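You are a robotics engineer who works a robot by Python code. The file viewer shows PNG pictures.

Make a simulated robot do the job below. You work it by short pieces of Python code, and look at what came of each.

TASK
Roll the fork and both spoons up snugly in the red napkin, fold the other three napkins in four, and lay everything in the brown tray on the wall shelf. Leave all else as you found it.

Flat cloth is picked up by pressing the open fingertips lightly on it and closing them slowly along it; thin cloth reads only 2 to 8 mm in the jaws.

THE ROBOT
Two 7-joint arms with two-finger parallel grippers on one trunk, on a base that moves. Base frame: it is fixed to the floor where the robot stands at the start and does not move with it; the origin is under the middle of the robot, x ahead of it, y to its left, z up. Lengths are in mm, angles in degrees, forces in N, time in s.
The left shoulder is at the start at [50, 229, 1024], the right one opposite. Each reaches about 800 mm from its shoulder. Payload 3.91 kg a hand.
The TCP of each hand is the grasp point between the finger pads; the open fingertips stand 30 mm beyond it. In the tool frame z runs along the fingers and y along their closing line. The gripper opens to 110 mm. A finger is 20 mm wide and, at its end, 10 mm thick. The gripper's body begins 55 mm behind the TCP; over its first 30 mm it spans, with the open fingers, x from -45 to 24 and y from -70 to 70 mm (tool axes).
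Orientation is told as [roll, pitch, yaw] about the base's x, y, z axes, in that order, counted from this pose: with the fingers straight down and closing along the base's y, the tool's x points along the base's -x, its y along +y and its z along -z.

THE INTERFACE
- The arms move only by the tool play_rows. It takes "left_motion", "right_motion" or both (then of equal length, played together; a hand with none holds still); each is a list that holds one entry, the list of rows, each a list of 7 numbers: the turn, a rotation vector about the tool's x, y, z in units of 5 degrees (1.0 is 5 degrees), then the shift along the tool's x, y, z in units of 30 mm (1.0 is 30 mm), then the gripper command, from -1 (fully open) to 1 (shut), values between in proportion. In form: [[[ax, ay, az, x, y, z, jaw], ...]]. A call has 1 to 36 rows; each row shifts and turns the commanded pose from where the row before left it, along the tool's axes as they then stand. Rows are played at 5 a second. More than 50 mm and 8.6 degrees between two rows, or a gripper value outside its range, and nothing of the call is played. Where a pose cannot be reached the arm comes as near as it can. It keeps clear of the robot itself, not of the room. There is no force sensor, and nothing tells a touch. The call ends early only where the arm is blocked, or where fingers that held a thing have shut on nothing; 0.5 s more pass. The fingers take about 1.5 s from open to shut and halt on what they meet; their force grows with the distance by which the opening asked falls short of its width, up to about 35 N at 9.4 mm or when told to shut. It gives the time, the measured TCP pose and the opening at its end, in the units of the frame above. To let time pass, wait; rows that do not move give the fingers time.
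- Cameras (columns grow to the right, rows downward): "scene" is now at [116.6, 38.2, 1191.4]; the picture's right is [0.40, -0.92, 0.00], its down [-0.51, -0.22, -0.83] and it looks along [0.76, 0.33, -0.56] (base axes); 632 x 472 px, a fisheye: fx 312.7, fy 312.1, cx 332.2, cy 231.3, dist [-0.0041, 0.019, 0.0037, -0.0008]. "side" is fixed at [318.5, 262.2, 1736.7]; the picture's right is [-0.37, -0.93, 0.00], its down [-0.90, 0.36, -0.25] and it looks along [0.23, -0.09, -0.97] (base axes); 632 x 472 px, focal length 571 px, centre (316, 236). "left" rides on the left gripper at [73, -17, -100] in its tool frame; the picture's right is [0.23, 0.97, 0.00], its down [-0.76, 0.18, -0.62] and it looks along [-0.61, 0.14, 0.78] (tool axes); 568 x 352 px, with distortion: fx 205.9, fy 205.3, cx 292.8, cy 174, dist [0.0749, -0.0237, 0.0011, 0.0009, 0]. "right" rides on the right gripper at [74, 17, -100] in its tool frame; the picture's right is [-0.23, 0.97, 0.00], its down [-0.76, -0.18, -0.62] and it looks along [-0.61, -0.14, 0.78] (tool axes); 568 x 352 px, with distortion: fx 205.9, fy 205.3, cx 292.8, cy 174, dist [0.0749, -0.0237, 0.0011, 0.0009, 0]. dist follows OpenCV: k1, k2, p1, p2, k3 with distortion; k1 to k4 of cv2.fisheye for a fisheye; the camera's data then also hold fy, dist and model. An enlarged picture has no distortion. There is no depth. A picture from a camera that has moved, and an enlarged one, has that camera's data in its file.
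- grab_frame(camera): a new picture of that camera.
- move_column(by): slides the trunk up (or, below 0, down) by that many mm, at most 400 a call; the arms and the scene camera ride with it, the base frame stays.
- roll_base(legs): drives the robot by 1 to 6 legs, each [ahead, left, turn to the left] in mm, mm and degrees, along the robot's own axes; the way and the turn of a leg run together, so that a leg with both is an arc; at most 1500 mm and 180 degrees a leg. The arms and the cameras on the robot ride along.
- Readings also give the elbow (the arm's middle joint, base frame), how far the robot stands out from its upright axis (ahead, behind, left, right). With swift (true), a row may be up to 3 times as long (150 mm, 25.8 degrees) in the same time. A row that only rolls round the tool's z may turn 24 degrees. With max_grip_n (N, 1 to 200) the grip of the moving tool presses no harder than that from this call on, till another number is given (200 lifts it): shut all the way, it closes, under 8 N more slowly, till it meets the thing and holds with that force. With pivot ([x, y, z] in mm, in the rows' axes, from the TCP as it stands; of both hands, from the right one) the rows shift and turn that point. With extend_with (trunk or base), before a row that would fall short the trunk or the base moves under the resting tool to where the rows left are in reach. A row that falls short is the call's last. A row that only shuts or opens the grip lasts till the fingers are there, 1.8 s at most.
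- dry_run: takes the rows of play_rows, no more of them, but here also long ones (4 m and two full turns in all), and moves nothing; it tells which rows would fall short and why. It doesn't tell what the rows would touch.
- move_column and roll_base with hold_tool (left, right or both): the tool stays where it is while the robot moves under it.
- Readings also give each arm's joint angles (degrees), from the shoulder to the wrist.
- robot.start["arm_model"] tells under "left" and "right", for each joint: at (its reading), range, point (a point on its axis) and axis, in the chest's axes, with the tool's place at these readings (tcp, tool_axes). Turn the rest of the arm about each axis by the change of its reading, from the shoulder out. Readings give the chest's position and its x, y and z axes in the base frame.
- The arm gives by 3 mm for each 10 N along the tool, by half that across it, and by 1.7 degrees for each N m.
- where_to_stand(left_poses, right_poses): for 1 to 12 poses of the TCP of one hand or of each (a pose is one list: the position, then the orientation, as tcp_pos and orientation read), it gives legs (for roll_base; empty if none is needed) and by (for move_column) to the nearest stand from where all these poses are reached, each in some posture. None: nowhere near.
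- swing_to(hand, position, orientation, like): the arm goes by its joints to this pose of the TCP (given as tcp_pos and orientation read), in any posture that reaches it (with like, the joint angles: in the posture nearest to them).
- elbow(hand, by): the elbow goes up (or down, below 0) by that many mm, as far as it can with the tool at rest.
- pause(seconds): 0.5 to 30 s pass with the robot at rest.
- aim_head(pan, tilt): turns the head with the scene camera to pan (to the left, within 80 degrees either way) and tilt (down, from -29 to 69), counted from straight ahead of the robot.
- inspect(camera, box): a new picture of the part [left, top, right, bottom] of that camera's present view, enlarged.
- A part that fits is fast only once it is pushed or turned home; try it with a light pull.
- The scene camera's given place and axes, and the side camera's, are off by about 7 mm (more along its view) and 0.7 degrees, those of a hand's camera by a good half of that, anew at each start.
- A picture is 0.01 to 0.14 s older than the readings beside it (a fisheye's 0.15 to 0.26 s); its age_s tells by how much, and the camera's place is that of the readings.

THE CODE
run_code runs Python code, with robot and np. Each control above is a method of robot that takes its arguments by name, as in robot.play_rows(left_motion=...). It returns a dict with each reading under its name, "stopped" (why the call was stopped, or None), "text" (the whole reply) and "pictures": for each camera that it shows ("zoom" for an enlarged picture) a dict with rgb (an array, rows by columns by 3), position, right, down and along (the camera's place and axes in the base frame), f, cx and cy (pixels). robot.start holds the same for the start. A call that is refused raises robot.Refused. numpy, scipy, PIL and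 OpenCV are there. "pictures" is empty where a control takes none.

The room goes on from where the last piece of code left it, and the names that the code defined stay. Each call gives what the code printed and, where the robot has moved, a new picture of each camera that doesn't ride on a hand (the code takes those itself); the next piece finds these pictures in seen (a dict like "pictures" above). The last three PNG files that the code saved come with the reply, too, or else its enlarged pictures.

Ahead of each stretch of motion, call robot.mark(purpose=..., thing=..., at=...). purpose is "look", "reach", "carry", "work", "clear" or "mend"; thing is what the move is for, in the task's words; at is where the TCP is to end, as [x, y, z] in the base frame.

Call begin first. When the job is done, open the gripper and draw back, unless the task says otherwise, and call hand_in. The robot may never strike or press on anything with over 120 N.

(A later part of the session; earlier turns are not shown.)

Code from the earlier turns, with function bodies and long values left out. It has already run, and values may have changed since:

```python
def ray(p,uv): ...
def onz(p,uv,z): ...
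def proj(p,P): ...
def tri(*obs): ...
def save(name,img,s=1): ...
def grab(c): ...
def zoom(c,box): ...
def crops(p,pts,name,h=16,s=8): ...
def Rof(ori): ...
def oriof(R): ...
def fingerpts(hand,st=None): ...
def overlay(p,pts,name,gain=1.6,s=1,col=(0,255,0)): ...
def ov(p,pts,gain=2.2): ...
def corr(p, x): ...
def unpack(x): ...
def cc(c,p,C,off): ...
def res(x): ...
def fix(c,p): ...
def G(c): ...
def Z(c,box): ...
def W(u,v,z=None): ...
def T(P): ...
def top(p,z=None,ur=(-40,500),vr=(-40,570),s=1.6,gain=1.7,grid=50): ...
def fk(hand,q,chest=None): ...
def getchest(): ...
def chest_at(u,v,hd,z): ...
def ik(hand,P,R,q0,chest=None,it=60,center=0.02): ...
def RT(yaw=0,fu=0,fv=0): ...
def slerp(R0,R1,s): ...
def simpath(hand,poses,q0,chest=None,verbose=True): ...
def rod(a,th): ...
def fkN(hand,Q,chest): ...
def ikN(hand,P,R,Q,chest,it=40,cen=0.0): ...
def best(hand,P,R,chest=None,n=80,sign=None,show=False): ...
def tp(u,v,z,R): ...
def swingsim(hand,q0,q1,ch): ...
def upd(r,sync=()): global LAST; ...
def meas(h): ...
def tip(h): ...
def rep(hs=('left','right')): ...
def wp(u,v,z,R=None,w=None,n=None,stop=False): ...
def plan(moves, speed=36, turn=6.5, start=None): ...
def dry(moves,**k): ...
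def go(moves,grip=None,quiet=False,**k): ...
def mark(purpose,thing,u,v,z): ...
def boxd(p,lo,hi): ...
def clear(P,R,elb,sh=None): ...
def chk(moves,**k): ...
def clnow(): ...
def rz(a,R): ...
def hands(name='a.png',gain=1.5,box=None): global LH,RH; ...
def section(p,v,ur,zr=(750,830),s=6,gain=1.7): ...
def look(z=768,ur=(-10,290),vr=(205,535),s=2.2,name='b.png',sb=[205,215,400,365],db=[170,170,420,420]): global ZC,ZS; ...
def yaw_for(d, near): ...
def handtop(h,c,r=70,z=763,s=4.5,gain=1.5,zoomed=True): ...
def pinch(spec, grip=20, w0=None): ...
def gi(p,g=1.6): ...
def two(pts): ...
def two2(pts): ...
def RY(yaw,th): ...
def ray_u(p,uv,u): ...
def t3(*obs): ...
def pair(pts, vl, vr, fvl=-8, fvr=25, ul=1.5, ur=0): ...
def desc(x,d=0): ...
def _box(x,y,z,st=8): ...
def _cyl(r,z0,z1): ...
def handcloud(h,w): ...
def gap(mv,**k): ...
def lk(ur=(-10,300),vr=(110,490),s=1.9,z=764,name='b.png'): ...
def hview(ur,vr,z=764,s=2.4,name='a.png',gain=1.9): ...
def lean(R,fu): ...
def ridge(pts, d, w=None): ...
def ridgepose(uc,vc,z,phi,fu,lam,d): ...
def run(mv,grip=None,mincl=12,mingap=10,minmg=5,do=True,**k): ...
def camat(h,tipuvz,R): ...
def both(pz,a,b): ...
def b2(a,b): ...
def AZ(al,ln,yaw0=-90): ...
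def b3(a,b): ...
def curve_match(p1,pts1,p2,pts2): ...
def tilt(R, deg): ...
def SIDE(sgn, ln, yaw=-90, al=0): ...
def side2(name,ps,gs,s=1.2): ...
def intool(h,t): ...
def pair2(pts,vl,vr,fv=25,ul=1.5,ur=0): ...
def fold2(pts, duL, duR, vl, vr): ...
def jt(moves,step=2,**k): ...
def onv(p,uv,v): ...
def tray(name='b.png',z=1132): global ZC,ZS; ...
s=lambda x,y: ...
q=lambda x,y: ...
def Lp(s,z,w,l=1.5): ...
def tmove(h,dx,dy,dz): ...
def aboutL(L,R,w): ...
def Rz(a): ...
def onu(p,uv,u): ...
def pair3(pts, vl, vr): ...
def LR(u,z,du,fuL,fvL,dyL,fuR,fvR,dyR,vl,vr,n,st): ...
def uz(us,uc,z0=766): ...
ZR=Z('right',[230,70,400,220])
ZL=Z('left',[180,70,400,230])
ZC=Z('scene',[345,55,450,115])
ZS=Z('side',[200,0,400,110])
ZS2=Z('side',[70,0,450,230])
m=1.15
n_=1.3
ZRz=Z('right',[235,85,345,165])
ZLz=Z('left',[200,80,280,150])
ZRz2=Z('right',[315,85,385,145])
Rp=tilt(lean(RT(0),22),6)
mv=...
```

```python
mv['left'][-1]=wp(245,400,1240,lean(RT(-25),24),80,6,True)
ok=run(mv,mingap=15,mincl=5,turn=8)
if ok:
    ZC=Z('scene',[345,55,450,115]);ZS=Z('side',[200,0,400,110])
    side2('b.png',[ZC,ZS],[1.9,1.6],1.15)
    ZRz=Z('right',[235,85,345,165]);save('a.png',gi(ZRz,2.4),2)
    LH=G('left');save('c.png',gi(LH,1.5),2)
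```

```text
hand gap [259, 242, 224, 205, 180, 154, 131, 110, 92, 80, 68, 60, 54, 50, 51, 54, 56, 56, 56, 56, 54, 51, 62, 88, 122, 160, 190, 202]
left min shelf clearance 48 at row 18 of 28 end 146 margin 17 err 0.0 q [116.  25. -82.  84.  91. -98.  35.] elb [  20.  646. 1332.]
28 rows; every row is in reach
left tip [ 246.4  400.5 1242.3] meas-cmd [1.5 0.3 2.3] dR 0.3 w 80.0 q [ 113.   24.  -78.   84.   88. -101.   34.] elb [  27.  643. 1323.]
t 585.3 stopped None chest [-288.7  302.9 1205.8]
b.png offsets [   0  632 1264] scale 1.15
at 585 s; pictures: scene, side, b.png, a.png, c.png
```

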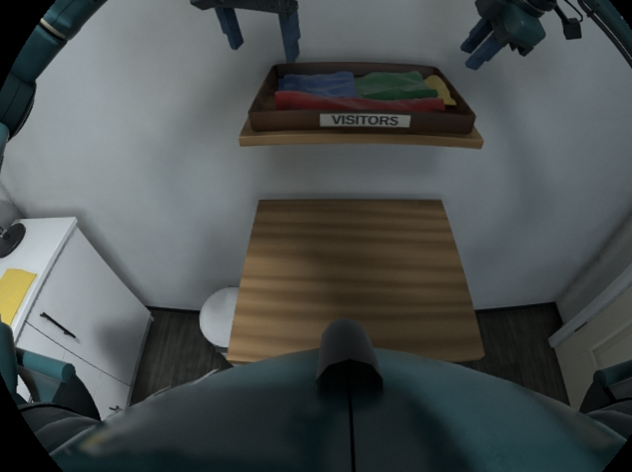

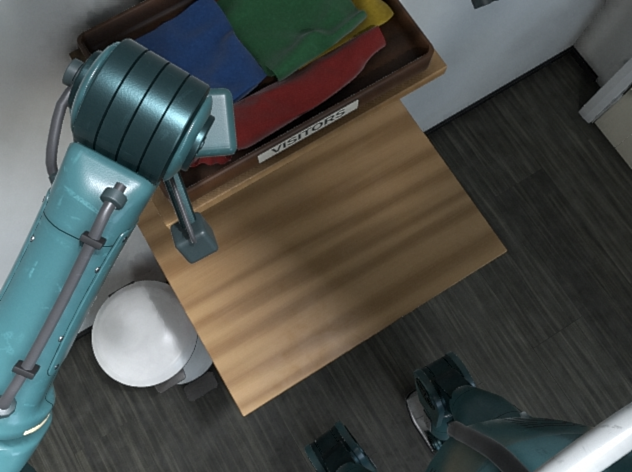

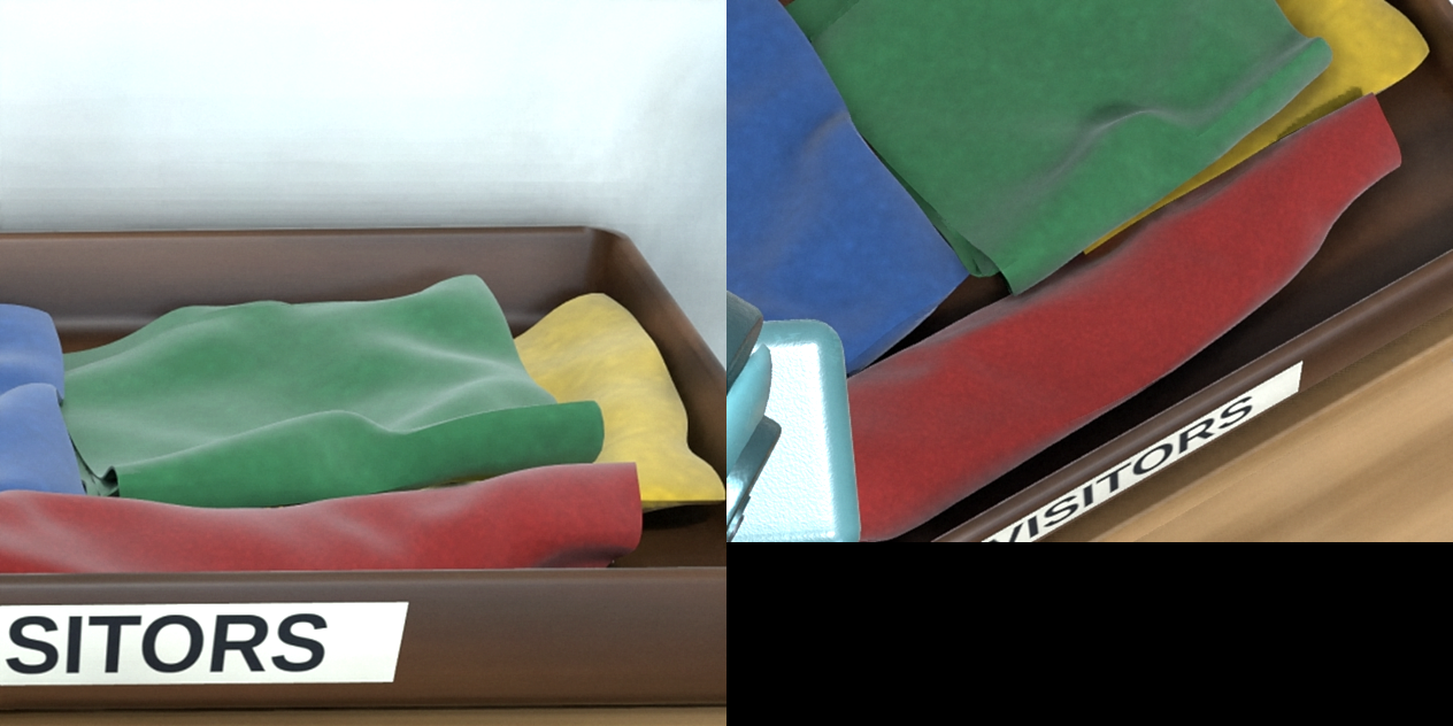

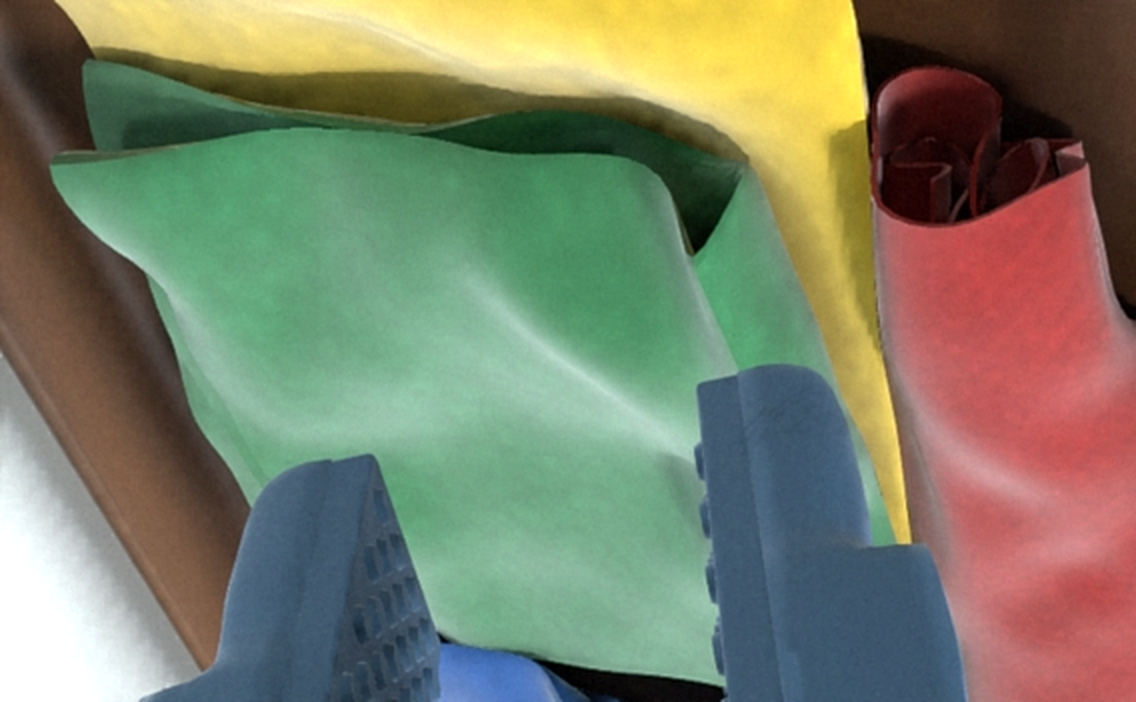

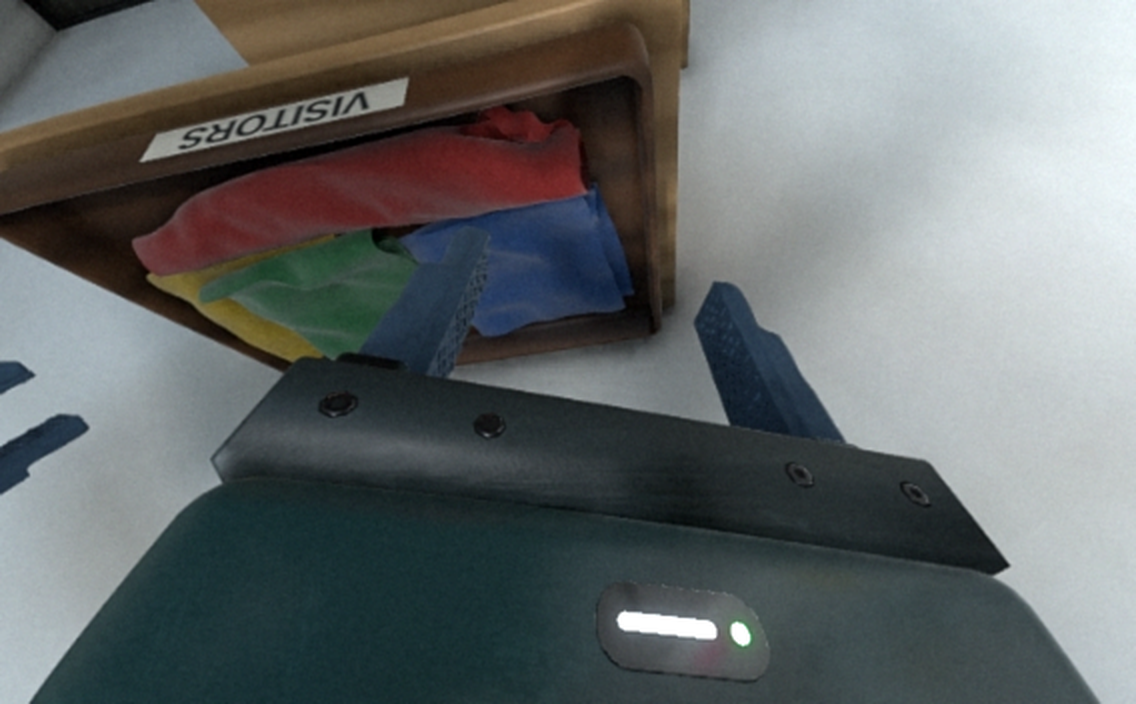

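```python
mark('clear','brown tray',120,90,1230)
mv={'left':[wp(120,520,1235,lean(RT(-25),20),110,7,True)],
    'right':[wp(120,90,1230,lean(RY(-255,-14),22),110,7,True)]}
ok=run(mv,turn=8)
if ok:
    ZC=Z('scene',[235,25,495,165]);ZS=Z('side',[60,0,460,240])
    side2('b.png',[ZC,ZS],[1.8,1.5],1.15)
    save('c.png',top(ZS,z=1140,ur=(205,470),vr=(65,460),s=3.0,gain=1.6,grid=20))
    print('shelf/tray corners',T(onz(ZS,proj(ZS,W(227,432,1154)[None])[0],1154)).round())
```

```text
hand gap [218, 240, 264, 287, 307, 322, 327]
left min shelf clearance 149 at row 0 of 7 end 205 margin 9 err 0.0 q [ 119.   52.  -76.  113.  103. -106.   38.] elb [ -63.  767. 1308.]
right min shelf clearance 121 at row 0 of 7 end 180 margin 15 err 0.0 q [109.  59. -67. 113. -72. 100. 133.] elb [ -73. -181. 1271.]
7 rows; every row is in reach
left tip [ 120.6  519.7 1237.9] meas-cmd [ 0.6 -0.4  2.9] dR 0.2 w 109.9 q [ 122.   52.  -80.  112.  104. -105.   37.] elb [ -68.  766. 1316.]
right tip [ 118.3   90.1 1231.3] meas-cmd [-1.5  0.1  1.3] dR 0.3 w 109.9 q [109.  58. -66. 112. -72. 101. 133.] elb [ -72. -180. 1270.]
t 587.0 stopped None chest [-288.6  303.3 1204.5]
b.png offsets [   0  632 1264] scale 1.15
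shelf/tray corners [[ 227.  432. 1154.]]
at 587 s; pictures: scene, side, b.png, c.png
```

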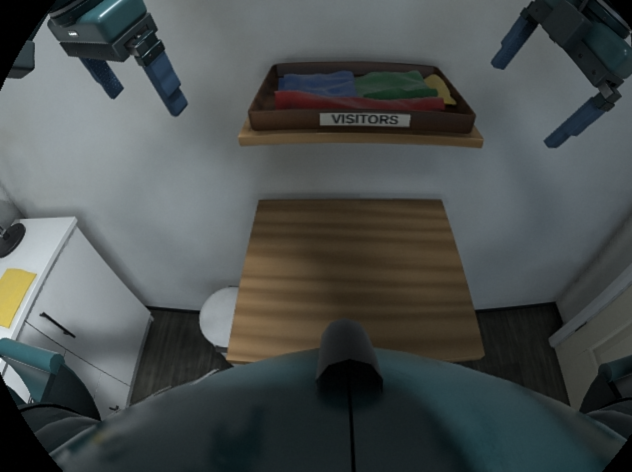

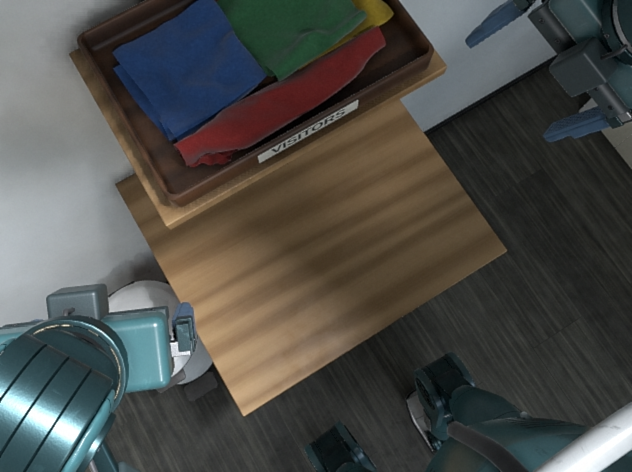

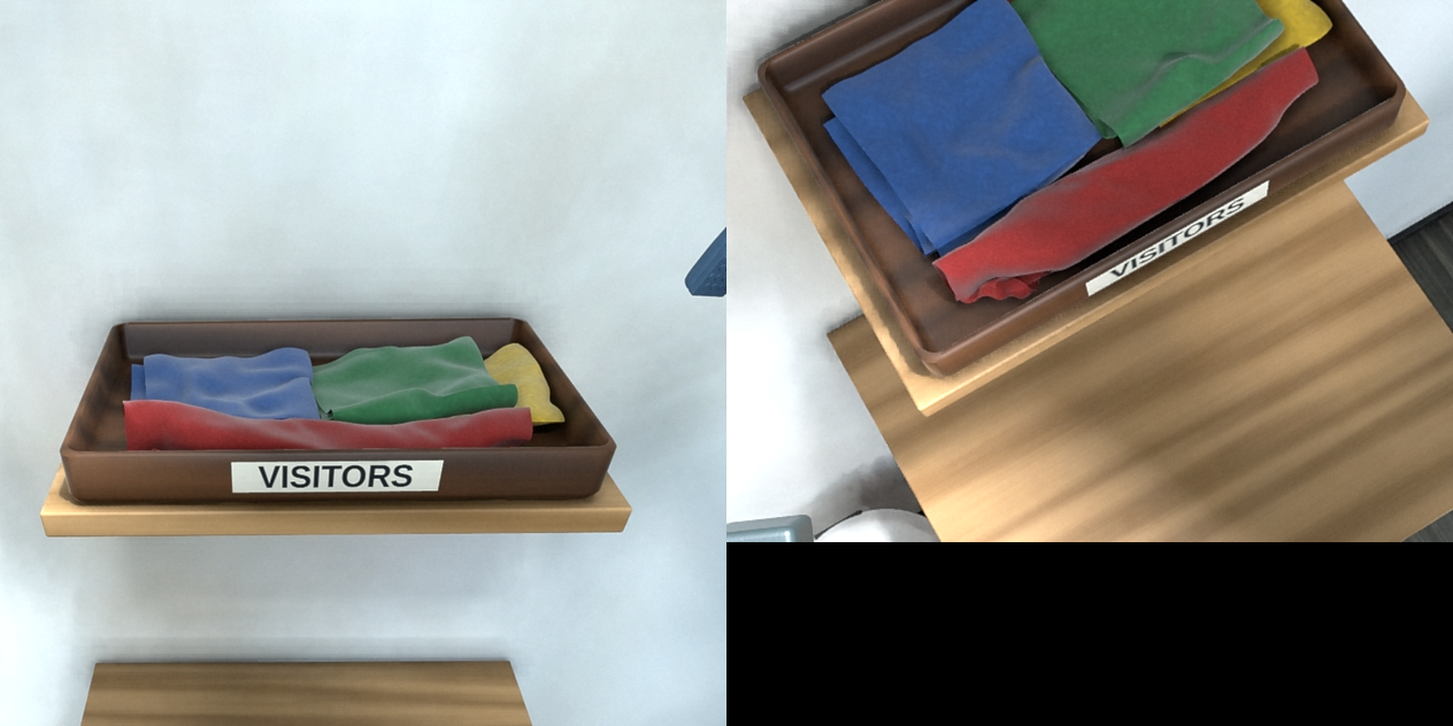

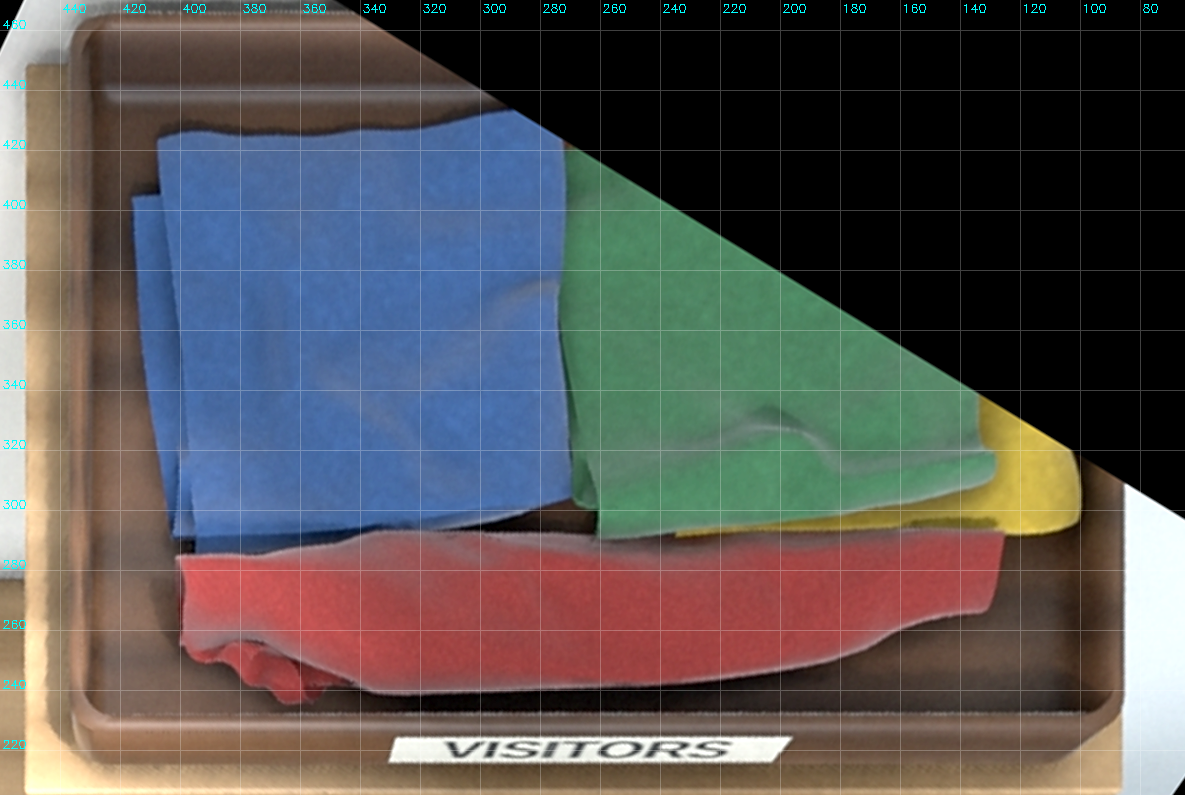

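Request:
hand_in()

```text
Handed in.
```

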